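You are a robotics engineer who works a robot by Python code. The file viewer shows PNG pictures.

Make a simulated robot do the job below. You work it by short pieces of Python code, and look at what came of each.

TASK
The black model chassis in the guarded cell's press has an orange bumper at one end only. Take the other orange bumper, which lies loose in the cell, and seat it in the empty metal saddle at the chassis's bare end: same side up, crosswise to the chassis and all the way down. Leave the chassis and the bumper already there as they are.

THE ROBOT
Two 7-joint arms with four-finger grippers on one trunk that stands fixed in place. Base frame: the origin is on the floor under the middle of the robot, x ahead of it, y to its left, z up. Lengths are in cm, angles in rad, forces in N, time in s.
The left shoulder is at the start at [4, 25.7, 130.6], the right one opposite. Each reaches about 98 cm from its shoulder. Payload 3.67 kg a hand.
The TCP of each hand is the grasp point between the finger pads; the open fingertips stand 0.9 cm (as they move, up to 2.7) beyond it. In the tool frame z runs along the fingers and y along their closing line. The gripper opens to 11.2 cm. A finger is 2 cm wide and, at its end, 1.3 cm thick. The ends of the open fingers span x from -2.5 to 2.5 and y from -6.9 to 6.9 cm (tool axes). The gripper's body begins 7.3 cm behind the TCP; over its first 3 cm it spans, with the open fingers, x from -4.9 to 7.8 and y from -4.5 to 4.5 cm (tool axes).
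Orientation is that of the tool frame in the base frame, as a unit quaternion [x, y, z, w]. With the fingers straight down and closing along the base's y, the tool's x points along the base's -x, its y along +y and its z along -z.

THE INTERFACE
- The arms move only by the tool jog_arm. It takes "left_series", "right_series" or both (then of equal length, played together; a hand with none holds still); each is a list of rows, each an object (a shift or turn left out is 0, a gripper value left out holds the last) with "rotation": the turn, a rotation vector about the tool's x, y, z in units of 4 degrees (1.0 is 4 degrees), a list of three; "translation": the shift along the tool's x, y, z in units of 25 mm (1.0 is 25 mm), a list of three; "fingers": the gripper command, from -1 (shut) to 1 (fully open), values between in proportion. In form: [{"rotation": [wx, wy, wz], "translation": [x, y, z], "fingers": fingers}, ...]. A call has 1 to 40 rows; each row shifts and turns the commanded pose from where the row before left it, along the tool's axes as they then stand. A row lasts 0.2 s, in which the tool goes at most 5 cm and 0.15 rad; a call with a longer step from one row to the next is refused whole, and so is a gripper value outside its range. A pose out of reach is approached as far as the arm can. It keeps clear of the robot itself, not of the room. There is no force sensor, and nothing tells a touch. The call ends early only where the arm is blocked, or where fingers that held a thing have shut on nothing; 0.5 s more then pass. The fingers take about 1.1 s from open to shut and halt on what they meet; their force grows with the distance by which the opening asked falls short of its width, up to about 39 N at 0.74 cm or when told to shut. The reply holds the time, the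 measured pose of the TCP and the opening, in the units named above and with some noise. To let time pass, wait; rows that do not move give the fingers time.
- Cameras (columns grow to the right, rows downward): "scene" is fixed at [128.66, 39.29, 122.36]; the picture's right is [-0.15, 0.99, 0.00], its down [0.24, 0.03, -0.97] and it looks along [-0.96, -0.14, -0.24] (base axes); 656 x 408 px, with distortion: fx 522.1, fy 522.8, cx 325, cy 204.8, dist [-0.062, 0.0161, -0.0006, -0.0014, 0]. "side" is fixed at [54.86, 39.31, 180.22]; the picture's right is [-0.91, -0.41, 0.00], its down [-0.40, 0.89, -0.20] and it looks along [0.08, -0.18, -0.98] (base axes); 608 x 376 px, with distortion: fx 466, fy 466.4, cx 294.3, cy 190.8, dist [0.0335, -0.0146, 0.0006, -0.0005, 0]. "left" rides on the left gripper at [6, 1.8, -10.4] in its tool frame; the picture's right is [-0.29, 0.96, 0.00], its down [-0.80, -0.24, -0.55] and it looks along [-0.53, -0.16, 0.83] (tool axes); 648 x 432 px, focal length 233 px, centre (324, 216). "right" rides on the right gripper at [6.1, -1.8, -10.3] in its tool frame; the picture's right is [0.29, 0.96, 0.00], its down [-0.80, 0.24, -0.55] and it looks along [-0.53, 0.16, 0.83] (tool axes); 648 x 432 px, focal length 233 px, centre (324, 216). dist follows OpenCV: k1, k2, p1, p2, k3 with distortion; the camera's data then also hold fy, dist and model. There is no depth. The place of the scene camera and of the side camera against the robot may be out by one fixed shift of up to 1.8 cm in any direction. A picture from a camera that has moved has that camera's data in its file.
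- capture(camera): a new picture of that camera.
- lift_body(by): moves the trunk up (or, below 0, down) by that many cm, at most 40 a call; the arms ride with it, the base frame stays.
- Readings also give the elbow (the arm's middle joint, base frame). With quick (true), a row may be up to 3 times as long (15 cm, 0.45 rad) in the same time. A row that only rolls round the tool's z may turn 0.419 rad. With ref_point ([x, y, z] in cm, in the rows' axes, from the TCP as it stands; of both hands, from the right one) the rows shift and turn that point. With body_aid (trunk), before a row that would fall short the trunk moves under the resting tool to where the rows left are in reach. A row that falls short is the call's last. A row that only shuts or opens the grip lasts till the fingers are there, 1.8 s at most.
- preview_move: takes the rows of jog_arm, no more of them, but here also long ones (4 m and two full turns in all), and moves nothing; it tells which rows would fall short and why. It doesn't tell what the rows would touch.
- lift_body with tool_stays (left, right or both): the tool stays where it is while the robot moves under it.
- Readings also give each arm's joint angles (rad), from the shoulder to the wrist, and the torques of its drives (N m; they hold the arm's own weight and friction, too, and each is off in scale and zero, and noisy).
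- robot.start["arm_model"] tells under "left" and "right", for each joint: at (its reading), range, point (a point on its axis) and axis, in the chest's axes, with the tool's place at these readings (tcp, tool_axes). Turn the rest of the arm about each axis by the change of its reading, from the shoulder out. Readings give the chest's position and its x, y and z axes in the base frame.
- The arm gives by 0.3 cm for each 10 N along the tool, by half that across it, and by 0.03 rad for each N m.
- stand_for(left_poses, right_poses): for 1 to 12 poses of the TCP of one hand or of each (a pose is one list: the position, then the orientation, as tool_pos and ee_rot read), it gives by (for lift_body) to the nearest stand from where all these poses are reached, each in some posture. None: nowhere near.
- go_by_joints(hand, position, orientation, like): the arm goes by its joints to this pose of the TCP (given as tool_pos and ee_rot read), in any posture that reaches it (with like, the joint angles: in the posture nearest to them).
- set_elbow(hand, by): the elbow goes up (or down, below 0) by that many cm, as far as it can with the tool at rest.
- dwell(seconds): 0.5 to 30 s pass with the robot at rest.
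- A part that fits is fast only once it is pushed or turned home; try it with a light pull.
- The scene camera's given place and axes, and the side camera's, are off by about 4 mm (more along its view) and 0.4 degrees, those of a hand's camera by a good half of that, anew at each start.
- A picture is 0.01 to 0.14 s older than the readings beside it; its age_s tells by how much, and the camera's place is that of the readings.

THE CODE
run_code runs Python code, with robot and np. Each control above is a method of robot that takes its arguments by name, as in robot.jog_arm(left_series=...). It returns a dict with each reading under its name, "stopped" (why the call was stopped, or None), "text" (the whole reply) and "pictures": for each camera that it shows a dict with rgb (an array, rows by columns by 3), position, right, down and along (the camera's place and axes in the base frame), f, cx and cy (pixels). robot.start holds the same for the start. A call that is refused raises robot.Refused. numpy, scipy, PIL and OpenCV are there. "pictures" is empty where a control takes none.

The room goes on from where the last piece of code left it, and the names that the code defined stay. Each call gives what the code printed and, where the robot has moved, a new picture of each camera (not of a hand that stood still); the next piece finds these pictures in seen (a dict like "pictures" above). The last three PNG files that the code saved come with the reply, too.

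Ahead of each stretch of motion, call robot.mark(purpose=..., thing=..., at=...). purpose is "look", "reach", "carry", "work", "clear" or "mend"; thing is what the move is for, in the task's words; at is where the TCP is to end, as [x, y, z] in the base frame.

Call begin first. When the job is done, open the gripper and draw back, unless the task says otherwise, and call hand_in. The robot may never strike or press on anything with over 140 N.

Request:
begin()

```text
The code runs in /workdir/runs/start0.
clock: 0.0
left_tool_pos: [48.55, 51.6, 112.98]
left_ee_rot: [-0.001, 1.0, -0.001, -0.002]
left_opening: 11.2
left_joint angles: [0.565, 1.422, -0.368, 1.826, 1.496, -1.794, 0.312]
left_joint torques: [14.19, 18.96, 12.1, -0.84, -0.43, -0.12, -0.17]
left_elbow: [10.03, 60.38, 126.76]
right_tool_pos: [50.79, 2.24, 119.44]
right_ee_rot: [0.001, 1.0, -0.001, -0.001]
right_opening: 11.2
right_joint angles: [1.59, 0.353, -1.326, 1.681, -1.527, 1.817, -1.805]
right_joint torques: [25.75, -1.54, 14.77, -1.72, 0.39, 0.16, 0.03]
right_elbow: [38.29, -34.65, 132.0]
trunk travel left (down, up): [-42.6, 8.8]
chest position: [0.51, 0.33, 130.46]
chest axes: [[1.0, 0.0, -0.0043], [0.0, 1.0, -0.0021], [0.0043, 0.0021, 1.0]]
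at 0 s; pictures: scene, right, left, side
```

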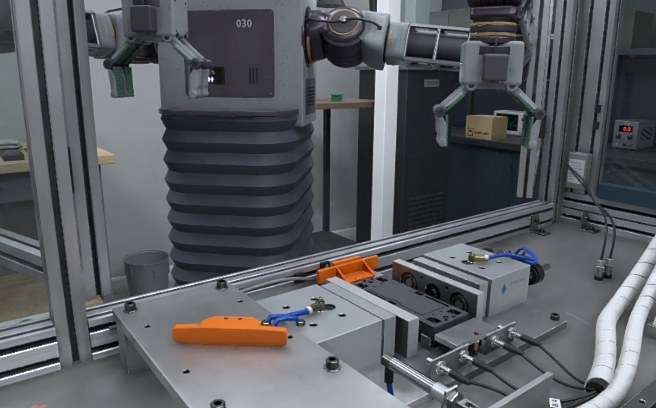

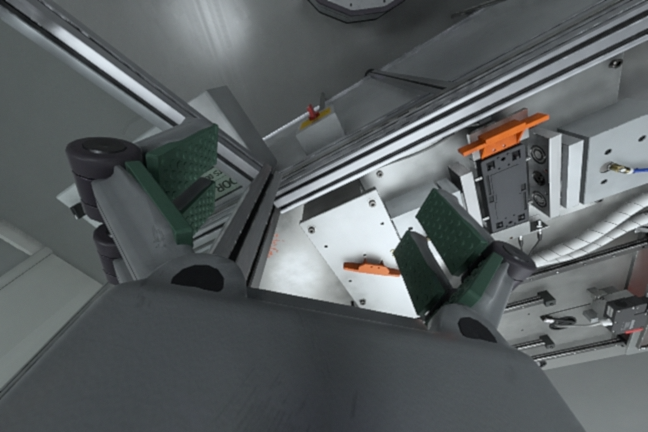

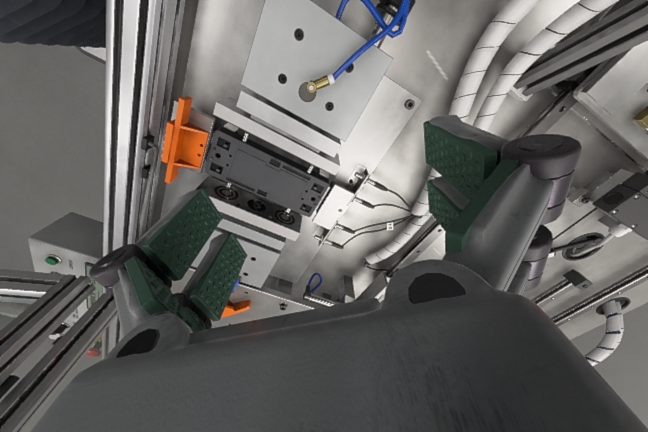

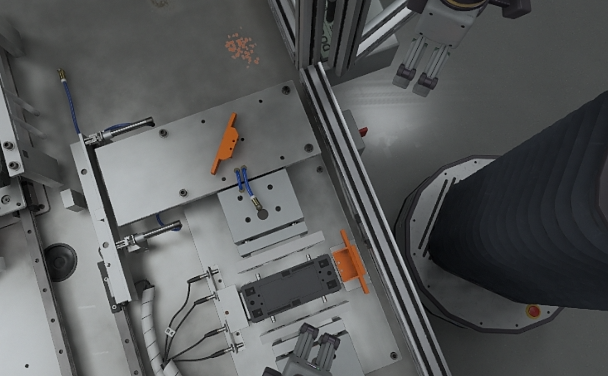

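```python
from PIL import Image
import cv2
print(robot.start.keys())
P=robot.start['pictures']
for k,v in P.items():
    print(k,{a:(b if a!='rgb' else b.shape) for a,b in v.items()})
def crop(p,box,s,name):
    im=Image.fromarray(p['rgb']).crop(box); im=im.resize((int(im.width*s),int(im.height*s)),Image.BICUBIC); im.save(name)
crop(P['scene'],(150,230,560,408),3.5,'a.png')
crop(P['side'],(180,90,400,350),5,'b.png')
crop(P['left'],(140,70,400,270),5,'c.png')
print(robot.start['arm_model'])
```

```text
dict_keys(['stopped', 'text', 'clock', 'left_tool_pos', 'left_ee_rot', 'left_opening', 'left_joint angles', 'left_joint torques', 'left_elbow', 'right_tool_pos', 'right_ee_rot', 'right_opening', 'right_joint angles', 'right_joint torques', 'right_elbow', 'trunk travel left (down, up)', 'chest position', 'chest axes', 'pictures', 'arm_model'])
scene {'position': array([128.66,  39.29, 122.36]), 'right': array([-0.1451,  0.9894,  0.    ]), 'down': array([ 0.2357,  0.0346, -0.9712]), 'along': array([-0.9609, -0.1409, -0.2382]), 'f': 522.1, 'cx': 325.0, 'cy': 204.8, 'fy': 522.8, 'dist': array([-0.062 ,  0.0161, -0.0006, -0.0014,  0.    ]), 'model': 'radial', 'age_s': 0.1, 'rgb': (408, 656, 3)}
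right {'position': array([ 44.76,   0.57, 129.81]), 'right': array([-2.904e-01,  9.569e-01, -8.000e-04]), 'down': array([0.7963, 0.2421, 0.5543]), 'along': array([ 0.5306,  0.1603, -0.8323]), 'f': 233.1, 'cx': 324.0, 'cy': 216.0, 'age_s': 0.101, 'rgb': (432, 648, 3)}
left {'position': array([ 42.45,  53.33, 123.44]), 'right': array([ 2.884e-01,  9.575e-01, -4.000e-04]), 'down': array([ 0.7984, -0.2402,  0.5521]), 'along': array([ 0.5286, -0.1595, -0.8337]), 'f': 233.1, 'cx': 324.0, 'cy': 216.0, 'age_s': 0.105, 'rgb': (432, 648, 3)}
side {'position': array([ 54.86,  39.31, 180.22]), 'right': array([-0.9113, -0.4118,  0.    ]), 'down': array([-0.4039,  0.8937, -0.1952]), 'along': array([ 0.0804, -0.1779, -0.9808]), 'f': 466.0, 'cx': 294.3, 'cy': 190.8, 'fy': 466.4, 'dist': array([ 0.0335, -0.0146,  0.0006, -0.0005,  0.    ]), 'model': 'radial', 'age_s': 0.115, 'rgb': (376, 608, 3)}
{'left': {'at': [0.56461, 1.42262, -0.36774, 1.82527, 1.49627, -1.79455, 0.31241], 'range': [[-1.15192, 2.96706], [-0.40143, 2.56563], [-2.56563, 2.56563], [0.03491, 2.51327], [-2.86234, 2.86234], [-2.00713, 2.00713], [-3.00197, 3.00197]], 'point': [[3.44, 17.83, 0.14], [3.44, 25.38, 0.16], [4.28, 35.81, -1.13], [9.4, 59.98, -3.48], [22.28, 59.19, -0.79], [47.45, 51.02, 5.39], [47.48, 51.03, -0.11]], 'axis': [[0.0, -1.0, -0.0021], [0.8425, -0.0011, 0.5387], [-0.0795, -0.9893, 0.1222], [0.1944, -0.1357, -0.9715], [-0.9262, 0.3007, -0.2273], [-0.3076, -0.9515, -0.0052], [-0.0069, -0.0033, 1.0]], 'slides': [False, False, False, False, False, False, False], 'tcp': [47.6, 51.09, -16.76], 'tool_axes': [[-1.0, 0.0002, -0.0069], [0.0002, 1.0, 0.0033], [0.0069, 0.0033, -1.0]]}, 'right': {'at': [1.58999, 0.35221, -1.3261, 1.68162, -1.52699, 1.81671, -1.80502], 'range': [[-1.15192, 2.96706], [-0.40143, 2.56563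], [-2.56563, 2.56563], [0.03491, 2.51327], [-2.86234, 2.86234], [-2.00713, 2.00713], [-3.00197, 3.00197]], 'point': [[3.44, -18.38, 0.07], [3.44, -25.93, 0.05], [13.33, -29.57, 0.28], [37.48, -35.11, 1.62], [43.47, -23.85, 4.95], [49.54, 1.76, 11.69], [49.58, 1.78, 6.19]], 'axis': [[0.0, -1.0, -0.0021], [0.0234, 0.0021, -0.9997], [0.9383, -0.3451, 0.0213], [-0.1063, -0.2295, 0.9675], [0.2233, 0.9427, 0.2481], [-0.9727, 0.2321, -0.0065], [0.0075, 0.0032, -1.0]], 'slides': [False, False, False, False, False, False, False], 'tcp': [49.7, 1.84, -10.46], 'tool_axes': [[-1.0, 0.0, -0.0075], [0.0, 1.0, 0.0032], [0.0075, 0.0032, -1.0]]}}
at 0 s; pictures: a.png, b.png, c.png
```

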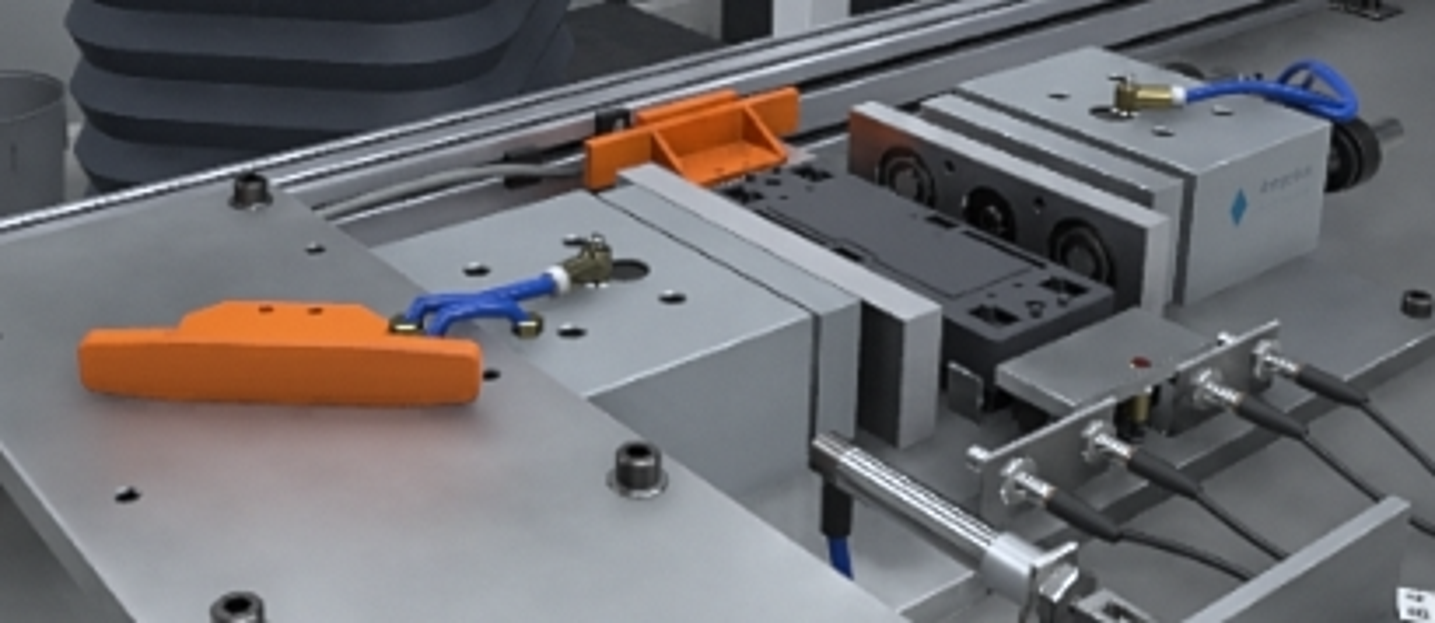

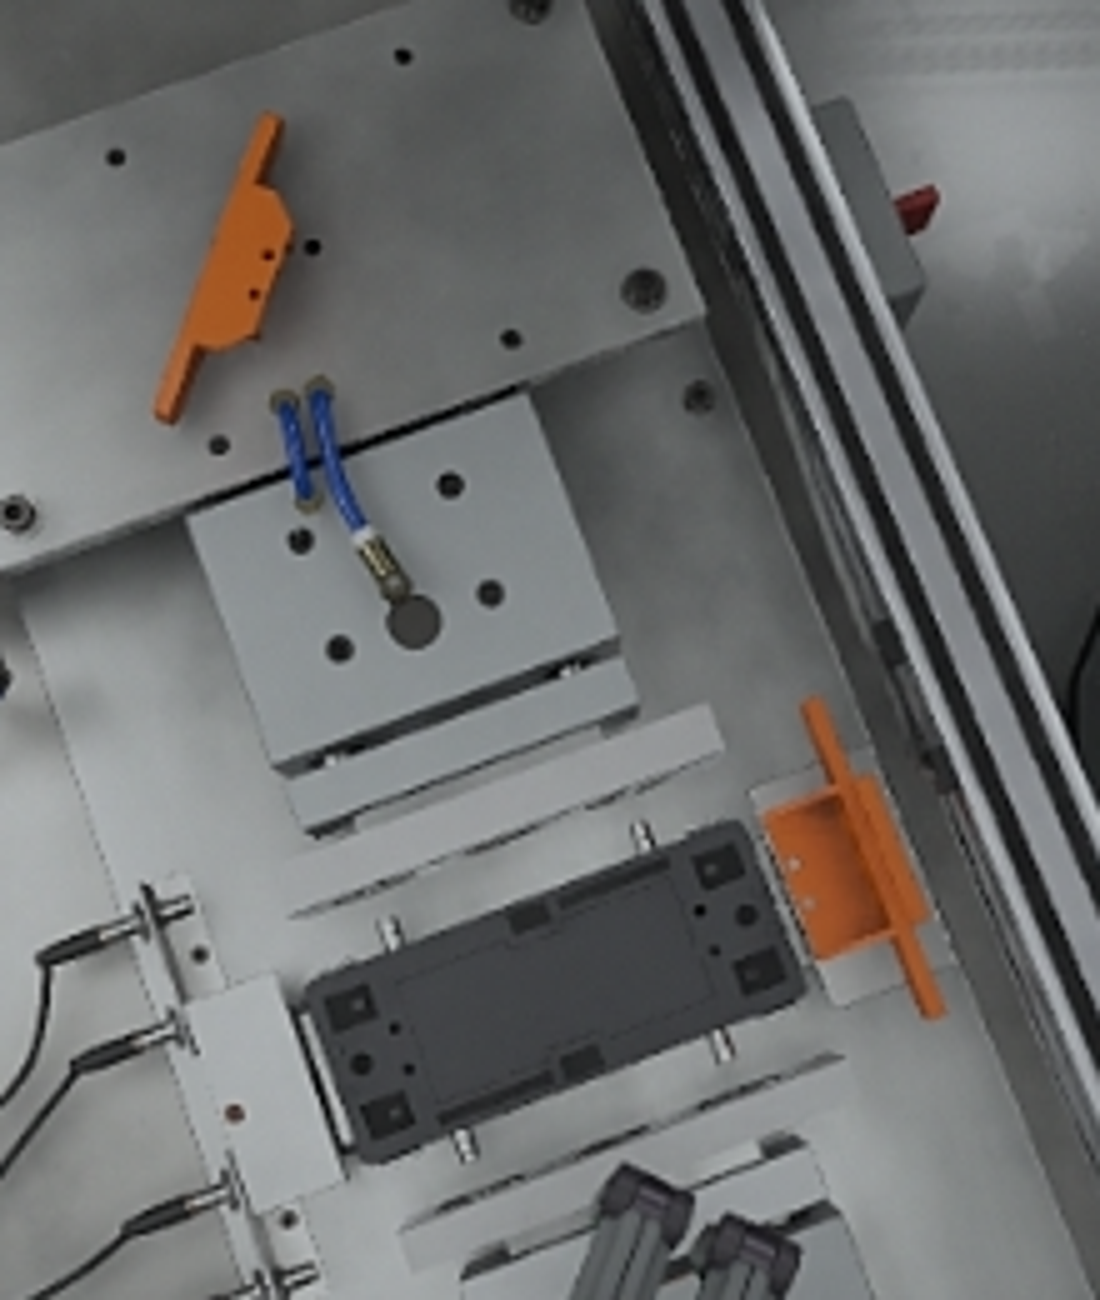

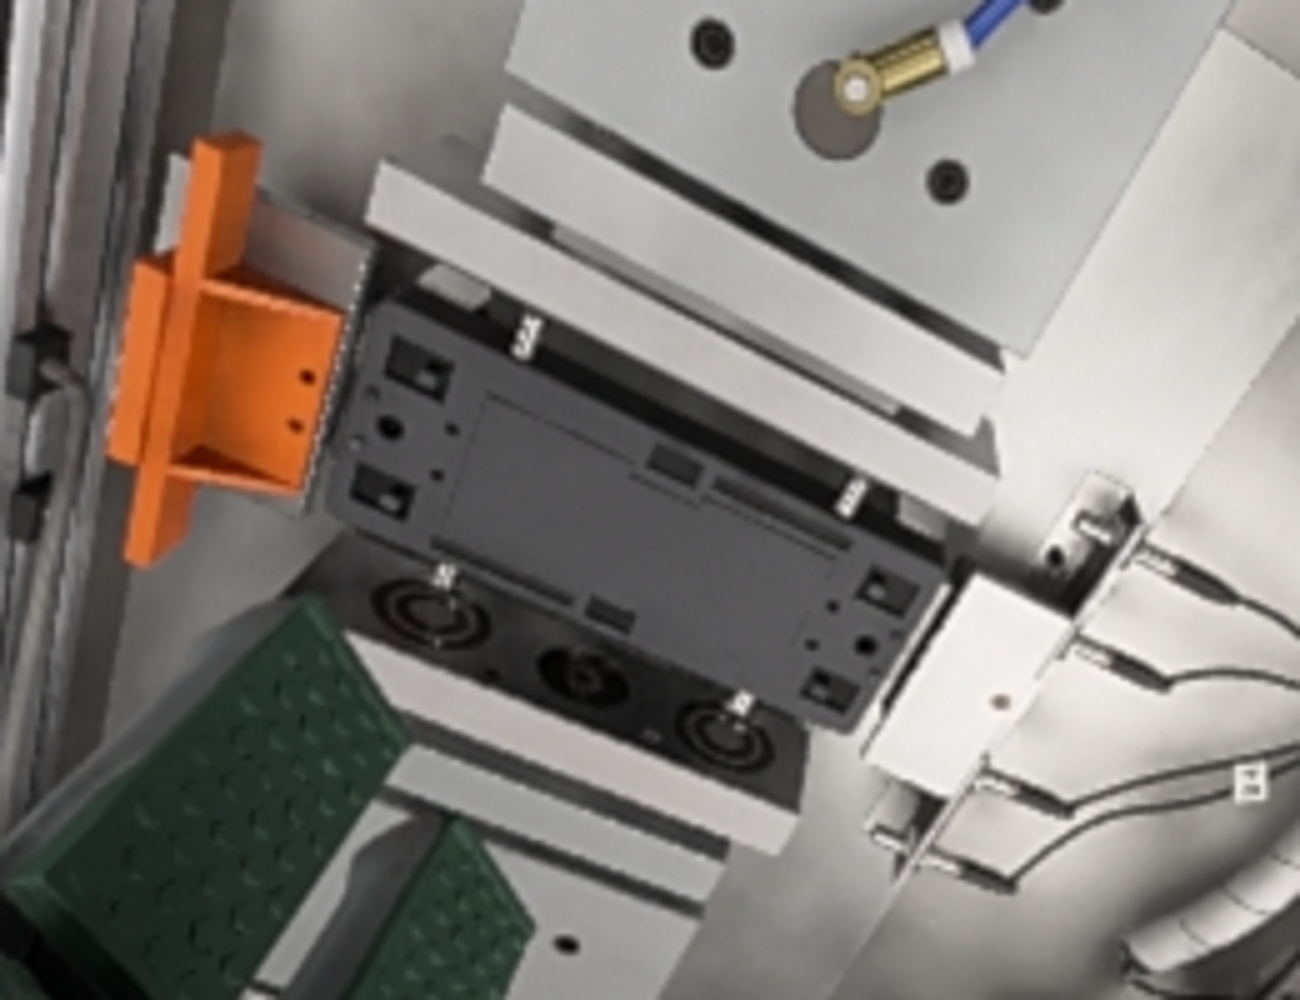

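```python
def avg(cam,n=8):
    ps=[robot.capture(camera=cam)['pictures'][cam] for i in range(n)]
    p=dict(ps[-1]); p['rgb']=np.clip(np.mean([q['rgb'].astype(float) for q in ps],0)+.5,0,255).astype(np.uint8)
    for k in ['position','right','down','along']:
        p[k]=np.mean([q[k] for q in ps],0)
    return p
A={c:avg(c) for c in ['scene','side','left','right']}
def crop(p,box,s,name,grid=True,gamma=1.0):
    from PIL import ImageDraw
    a=p['rgb'] if isinstance(p,dict) else p
    if gamma!=1: a=(255*(a/255.)**gamma).astype(np.uint8)
    im=Image.fromarray(a).crop(box); im=im.resize((int(im.width*s),int(im.height*s)),Image.LANCZOS)
    if grid:
        d=ImageDraw.Draw(im)
        for x in range((box[0]//10+1)*10,box[2],10):
            X=(x+.5-box[0])*s; d.line([X,0,X,8],fill=(255,255,0)); d.text((X+2,8),str(x),fill=(255,255,0))
        for y in range((box[1]//10+1)*10,box[3],10):
            Y=(y+.5-box[1])*s; d.line([0,Y,8,Y],fill=(255,255,0)); d.text((10,Y-4),str(y),fill=(255,255,0))
    im.save(name); return im
crop(A['scene'],(405,290,545,400),10,'a.png')
crop(A['side'],(190,250,280,370),10,'b.png')
crop(A['left'],(290,155,390,260),11,'c.png')
print(robot.capture(camera='side')['clock'])
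```

```text
Traceback (most recent call last):
  File "code2", line 24, in <module>
    print(robot.capture(camera='side')['clock'])
          ~~~~~~~~~~~~~~~~~~~~~~~~~~~~^^^^^^^^^
KeyError: 'clock'
at 0 s; pictures: a.png, b.png, c.png
```

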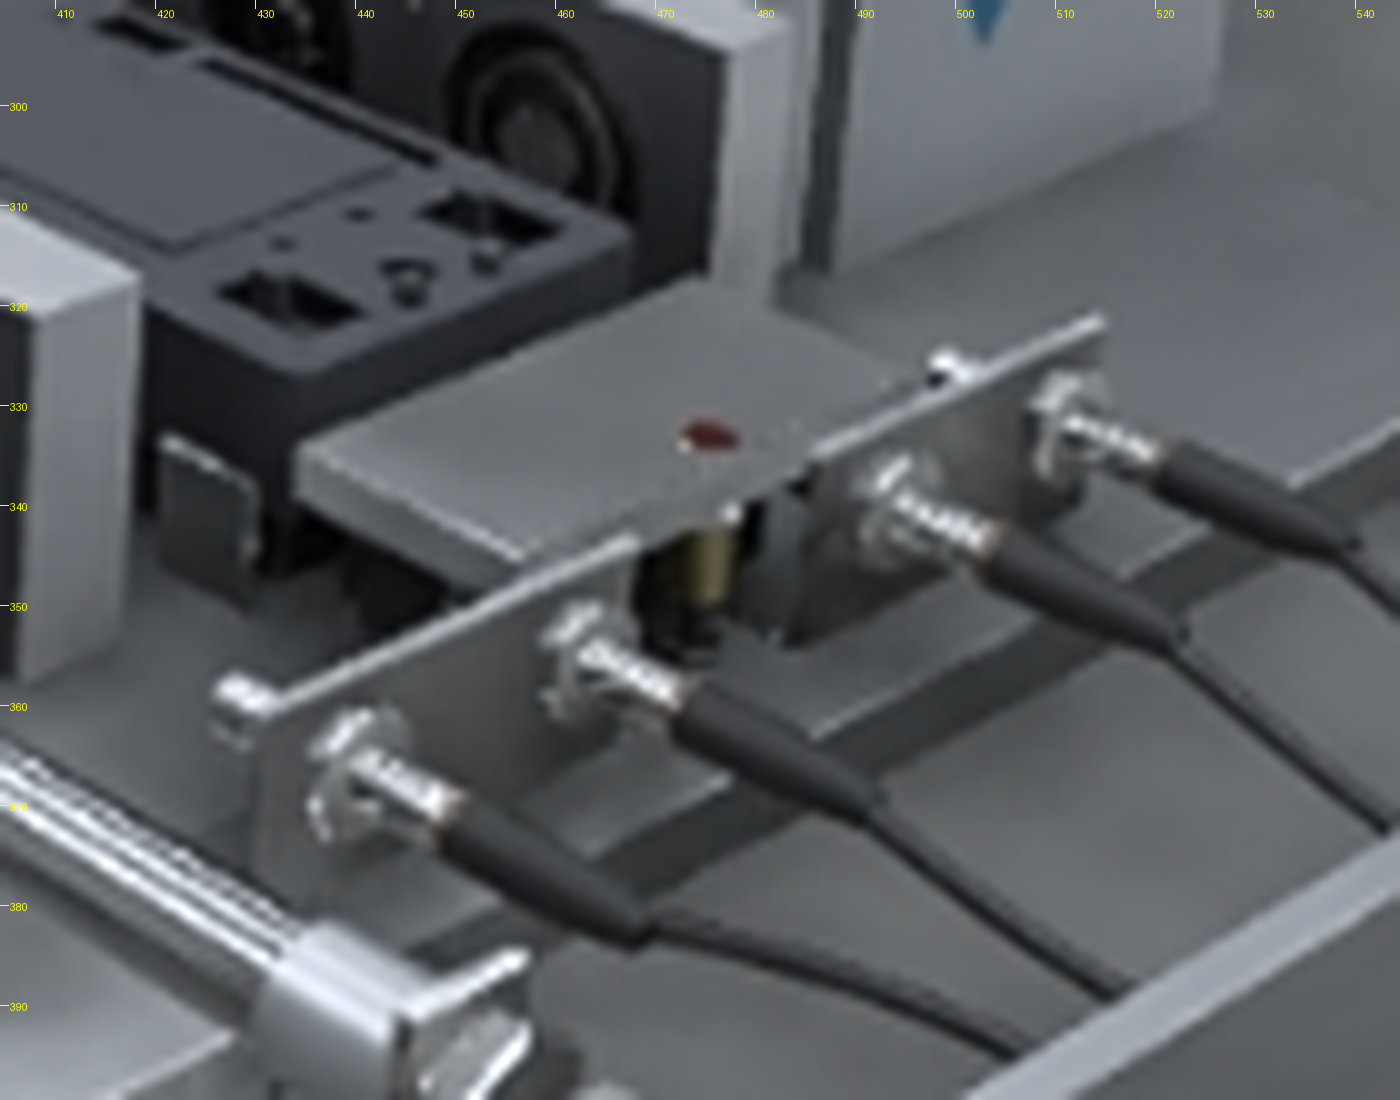

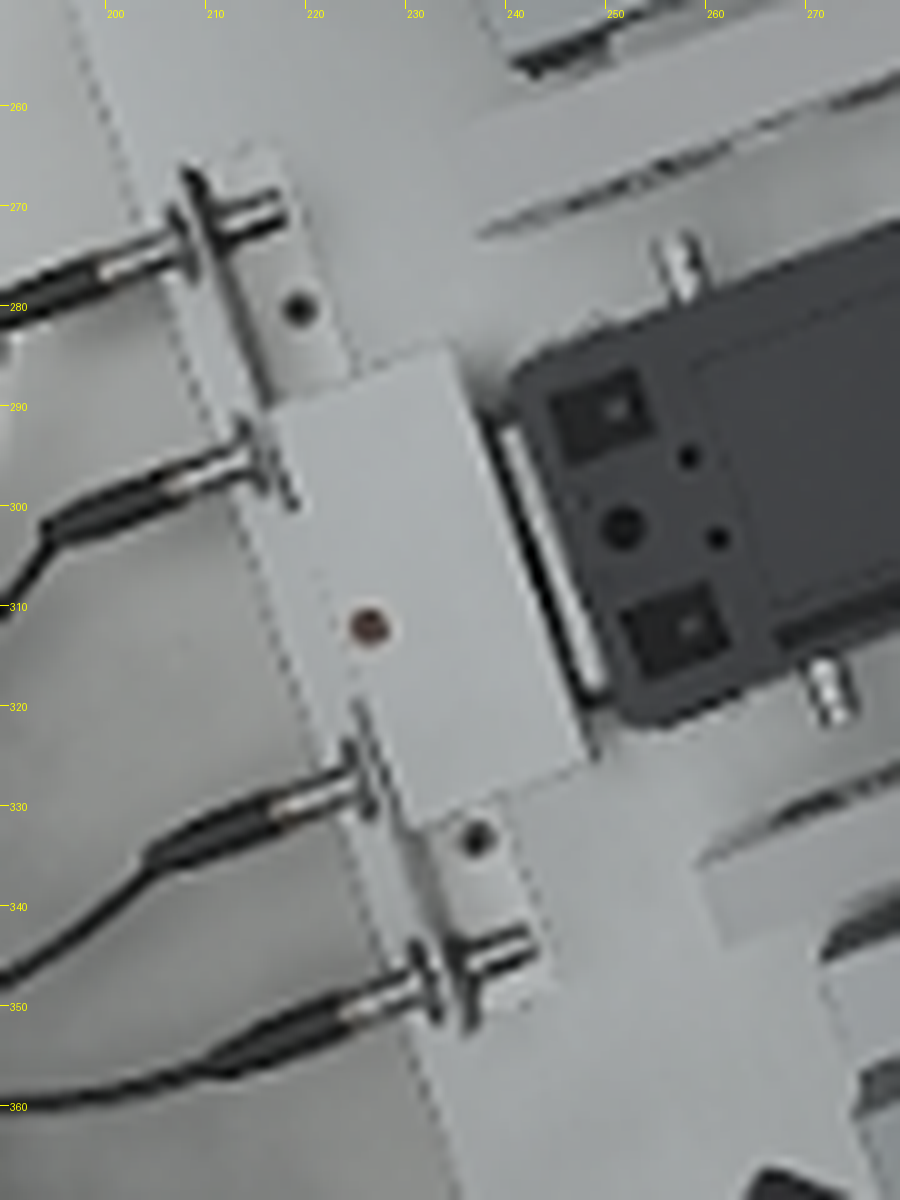

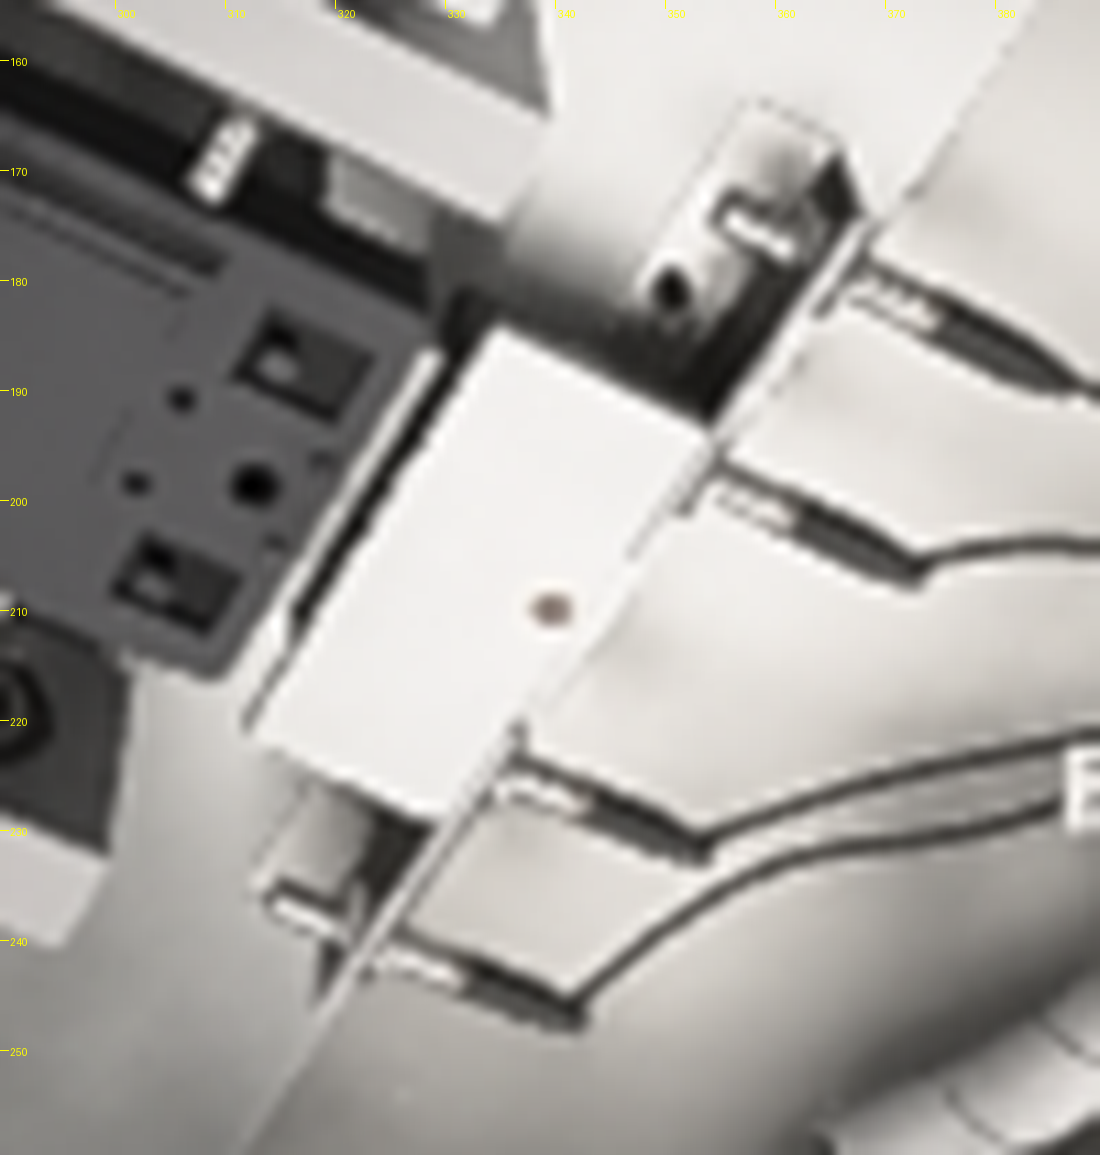

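```python
crop(A['scene'],(160,300,300,360),10,'a.png')
crop(A['side'],(195,105,260,185),14,'b.png')
crop(A['right'],(330,245,420,295),14,'c.png')
```

```text
at 0 s; pictures: a.png, b.png, c.png
```

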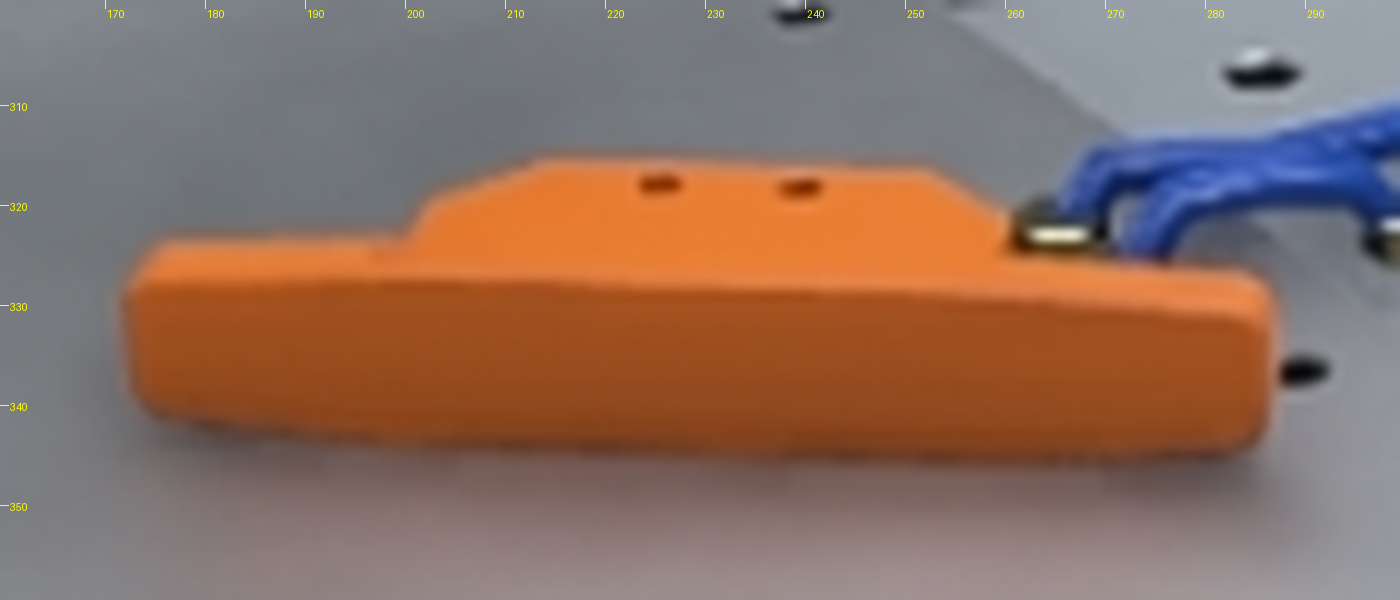

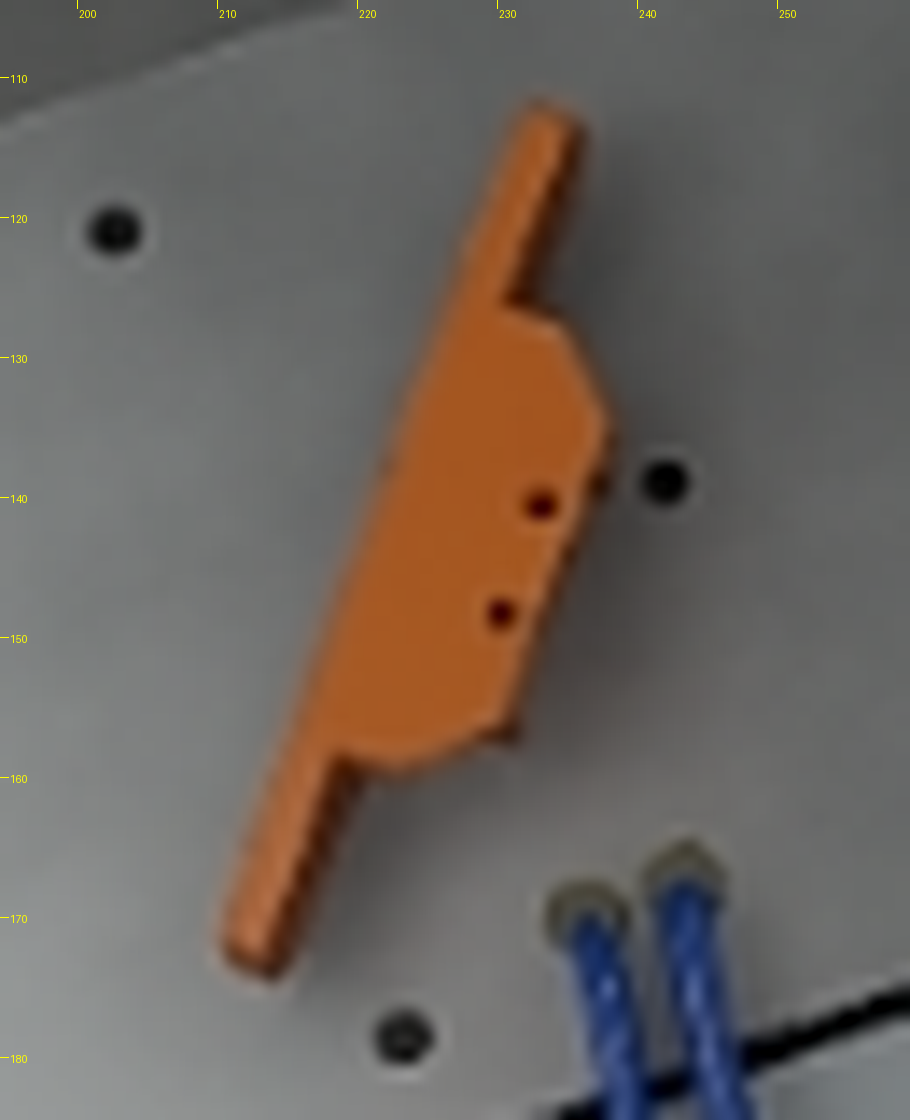

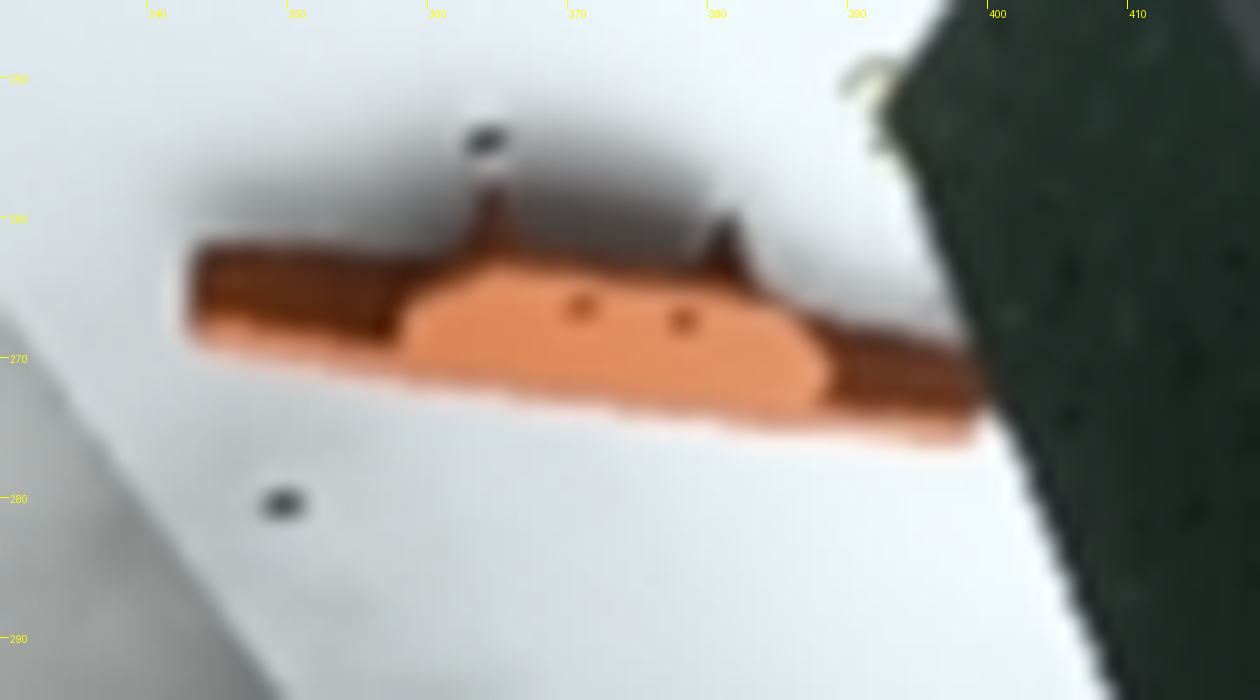

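```python
crop(A['scene'],(305,245,395,300),15,'d.png')
crop(A['side'],(315,220,385,305),13,'e.png')
crop(A['right'],(450,100,560,250),8,'f.png')
```

```text
at 0 s; pictures: d.png, e.png, f.png
```

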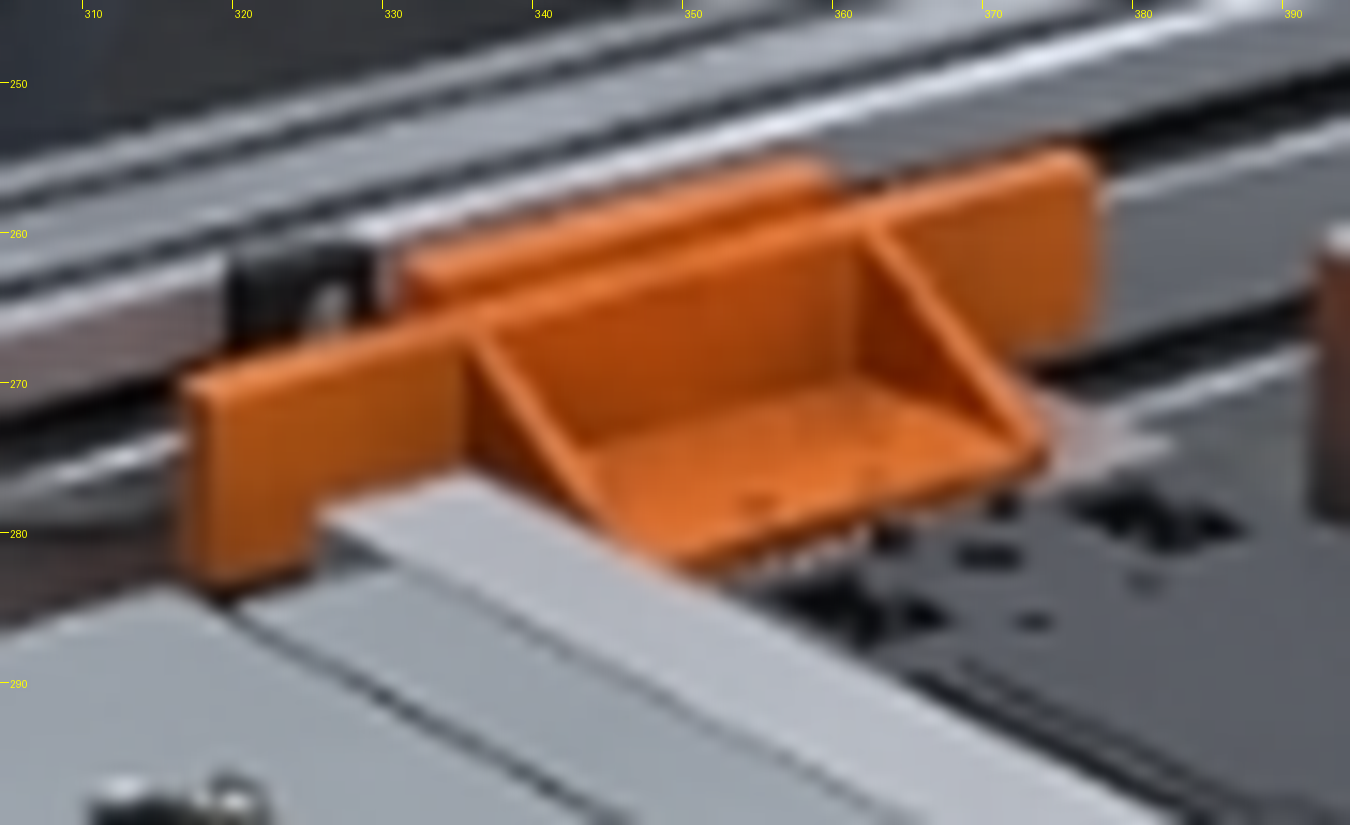

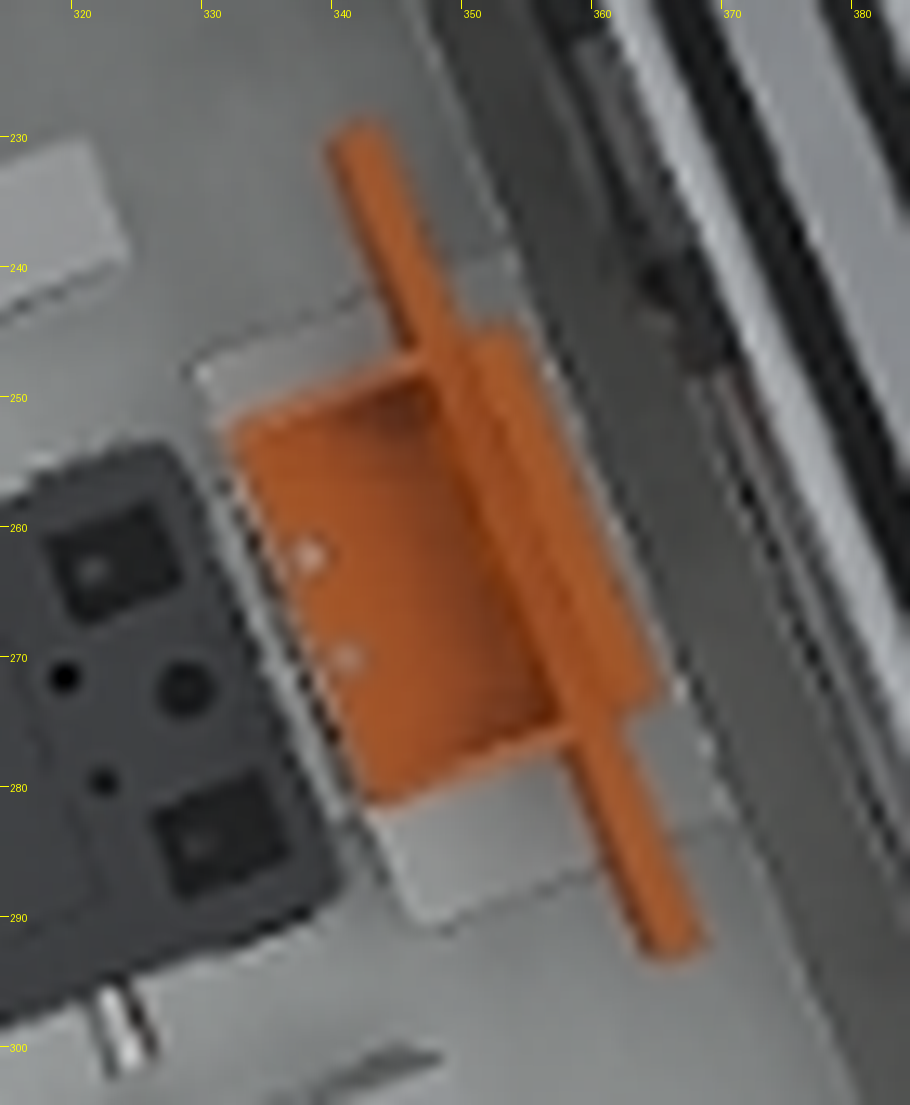

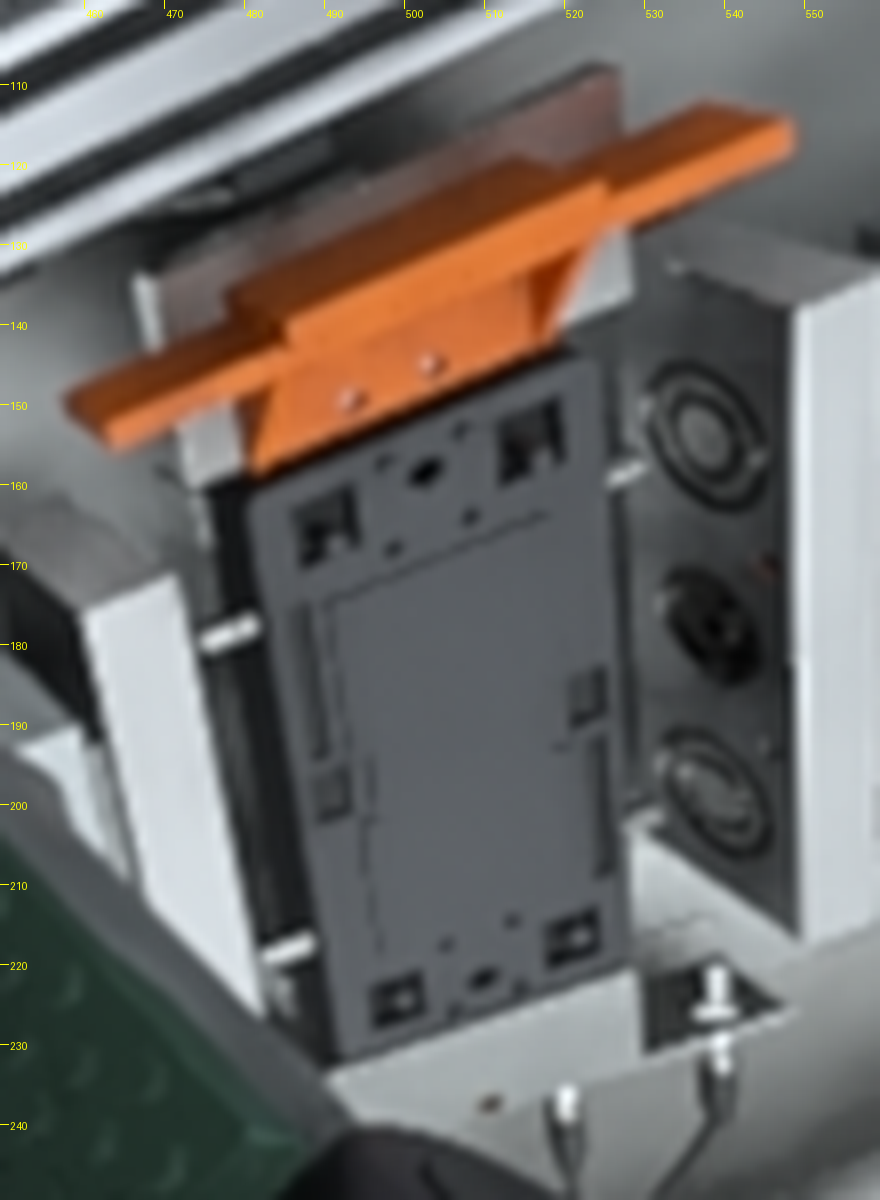

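```python
from scipy.spatial.transform import Rotation as Rot
from scipy.optimize import least_squares
def Rm(p):
    R=np.array([p['right'],p['down'],p['along']]); u,s,vt=np.linalg.svd(R); return u@vt
def Km(p): return np.array([[p['f'],0,p['cx']],[0,p.get('fy',p['f']),p['cy']],[0,0,1.]])
def proj(p,X):
    X=np.atleast_2d(np.array(X,float)); Xc=(X-p['position'])@Rm(p).T
    return cv2.projectPoints(Xc,np.zeros(3),np.zeros(3),Km(p),np.array(p.get('dist',np.zeros(5)),float))[0].reshape(-1,2)
def ray(p,uv):
    n=cv2.undistortPoints(np.array(uv,float).reshape(1,1,2),Km(p),np.array(p.get('dist',np.zeros(5)),float)).ravel()
    d=Rm(p).T@np.array([n[0],n[1],1]); return d/np.linalg.norm(d)
def onz(p,uv,z):
    d=ray(p,uv); return p['position']+d*(z-p['position'][2])/d[2]
def tri(obs):
    M=np.zeros((3,3));b=np.zeros(3)
    for p,uv in obs:
        d=ray(p,uv); Q=np.eye(3)-np.outer(d,d); M+=Q; b+=Q@p['position']
    X=np.linalg.solve(M,b)
    return X,[np.round(proj(p,X)[0]-uv,1) for p,uv in obs]
def blob(p,uv,r=3,ch=None):
    g=p['rgb'].astype(float); g=g.mean(2) if ch is None else g[...,ch]
    u,v=uv
    for it in range(3):
        x0,y0=int(round(u)),int(round(v)); R=int(np.ceil(r))+1
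        yy,xx=np.mgrid[y0-R:y0+R+1,x0-R:x0+R+1]; w=g[y0-R:y0+R+1,x0-R:x0+R+1]
        d=np.hypot(xx-u,yy-v); bg=np.median(w[(d>r-.7)&(d<r+1)]); m=w[d<=r].min()
        W=np.clip(bg-w-.25*(bg-m),0,None)*(d<=r)
        u,v=(W*xx).sum()/W.sum(),(W*yy).sum()/W.sum()
    return np.array([u,v])
np.set_printoptions(precision=2,suppress=True,linewidth=150)
crop(A['left'],(150,20,420,330),4.5,'a.png')
crop(A['right'],(280,40,648,330),4,'b.png')
crop(A['side'],(140,70,420,376),4.5,'c.png')
```

```text
at 0 s; pictures: a.png, b.png, c.png
```

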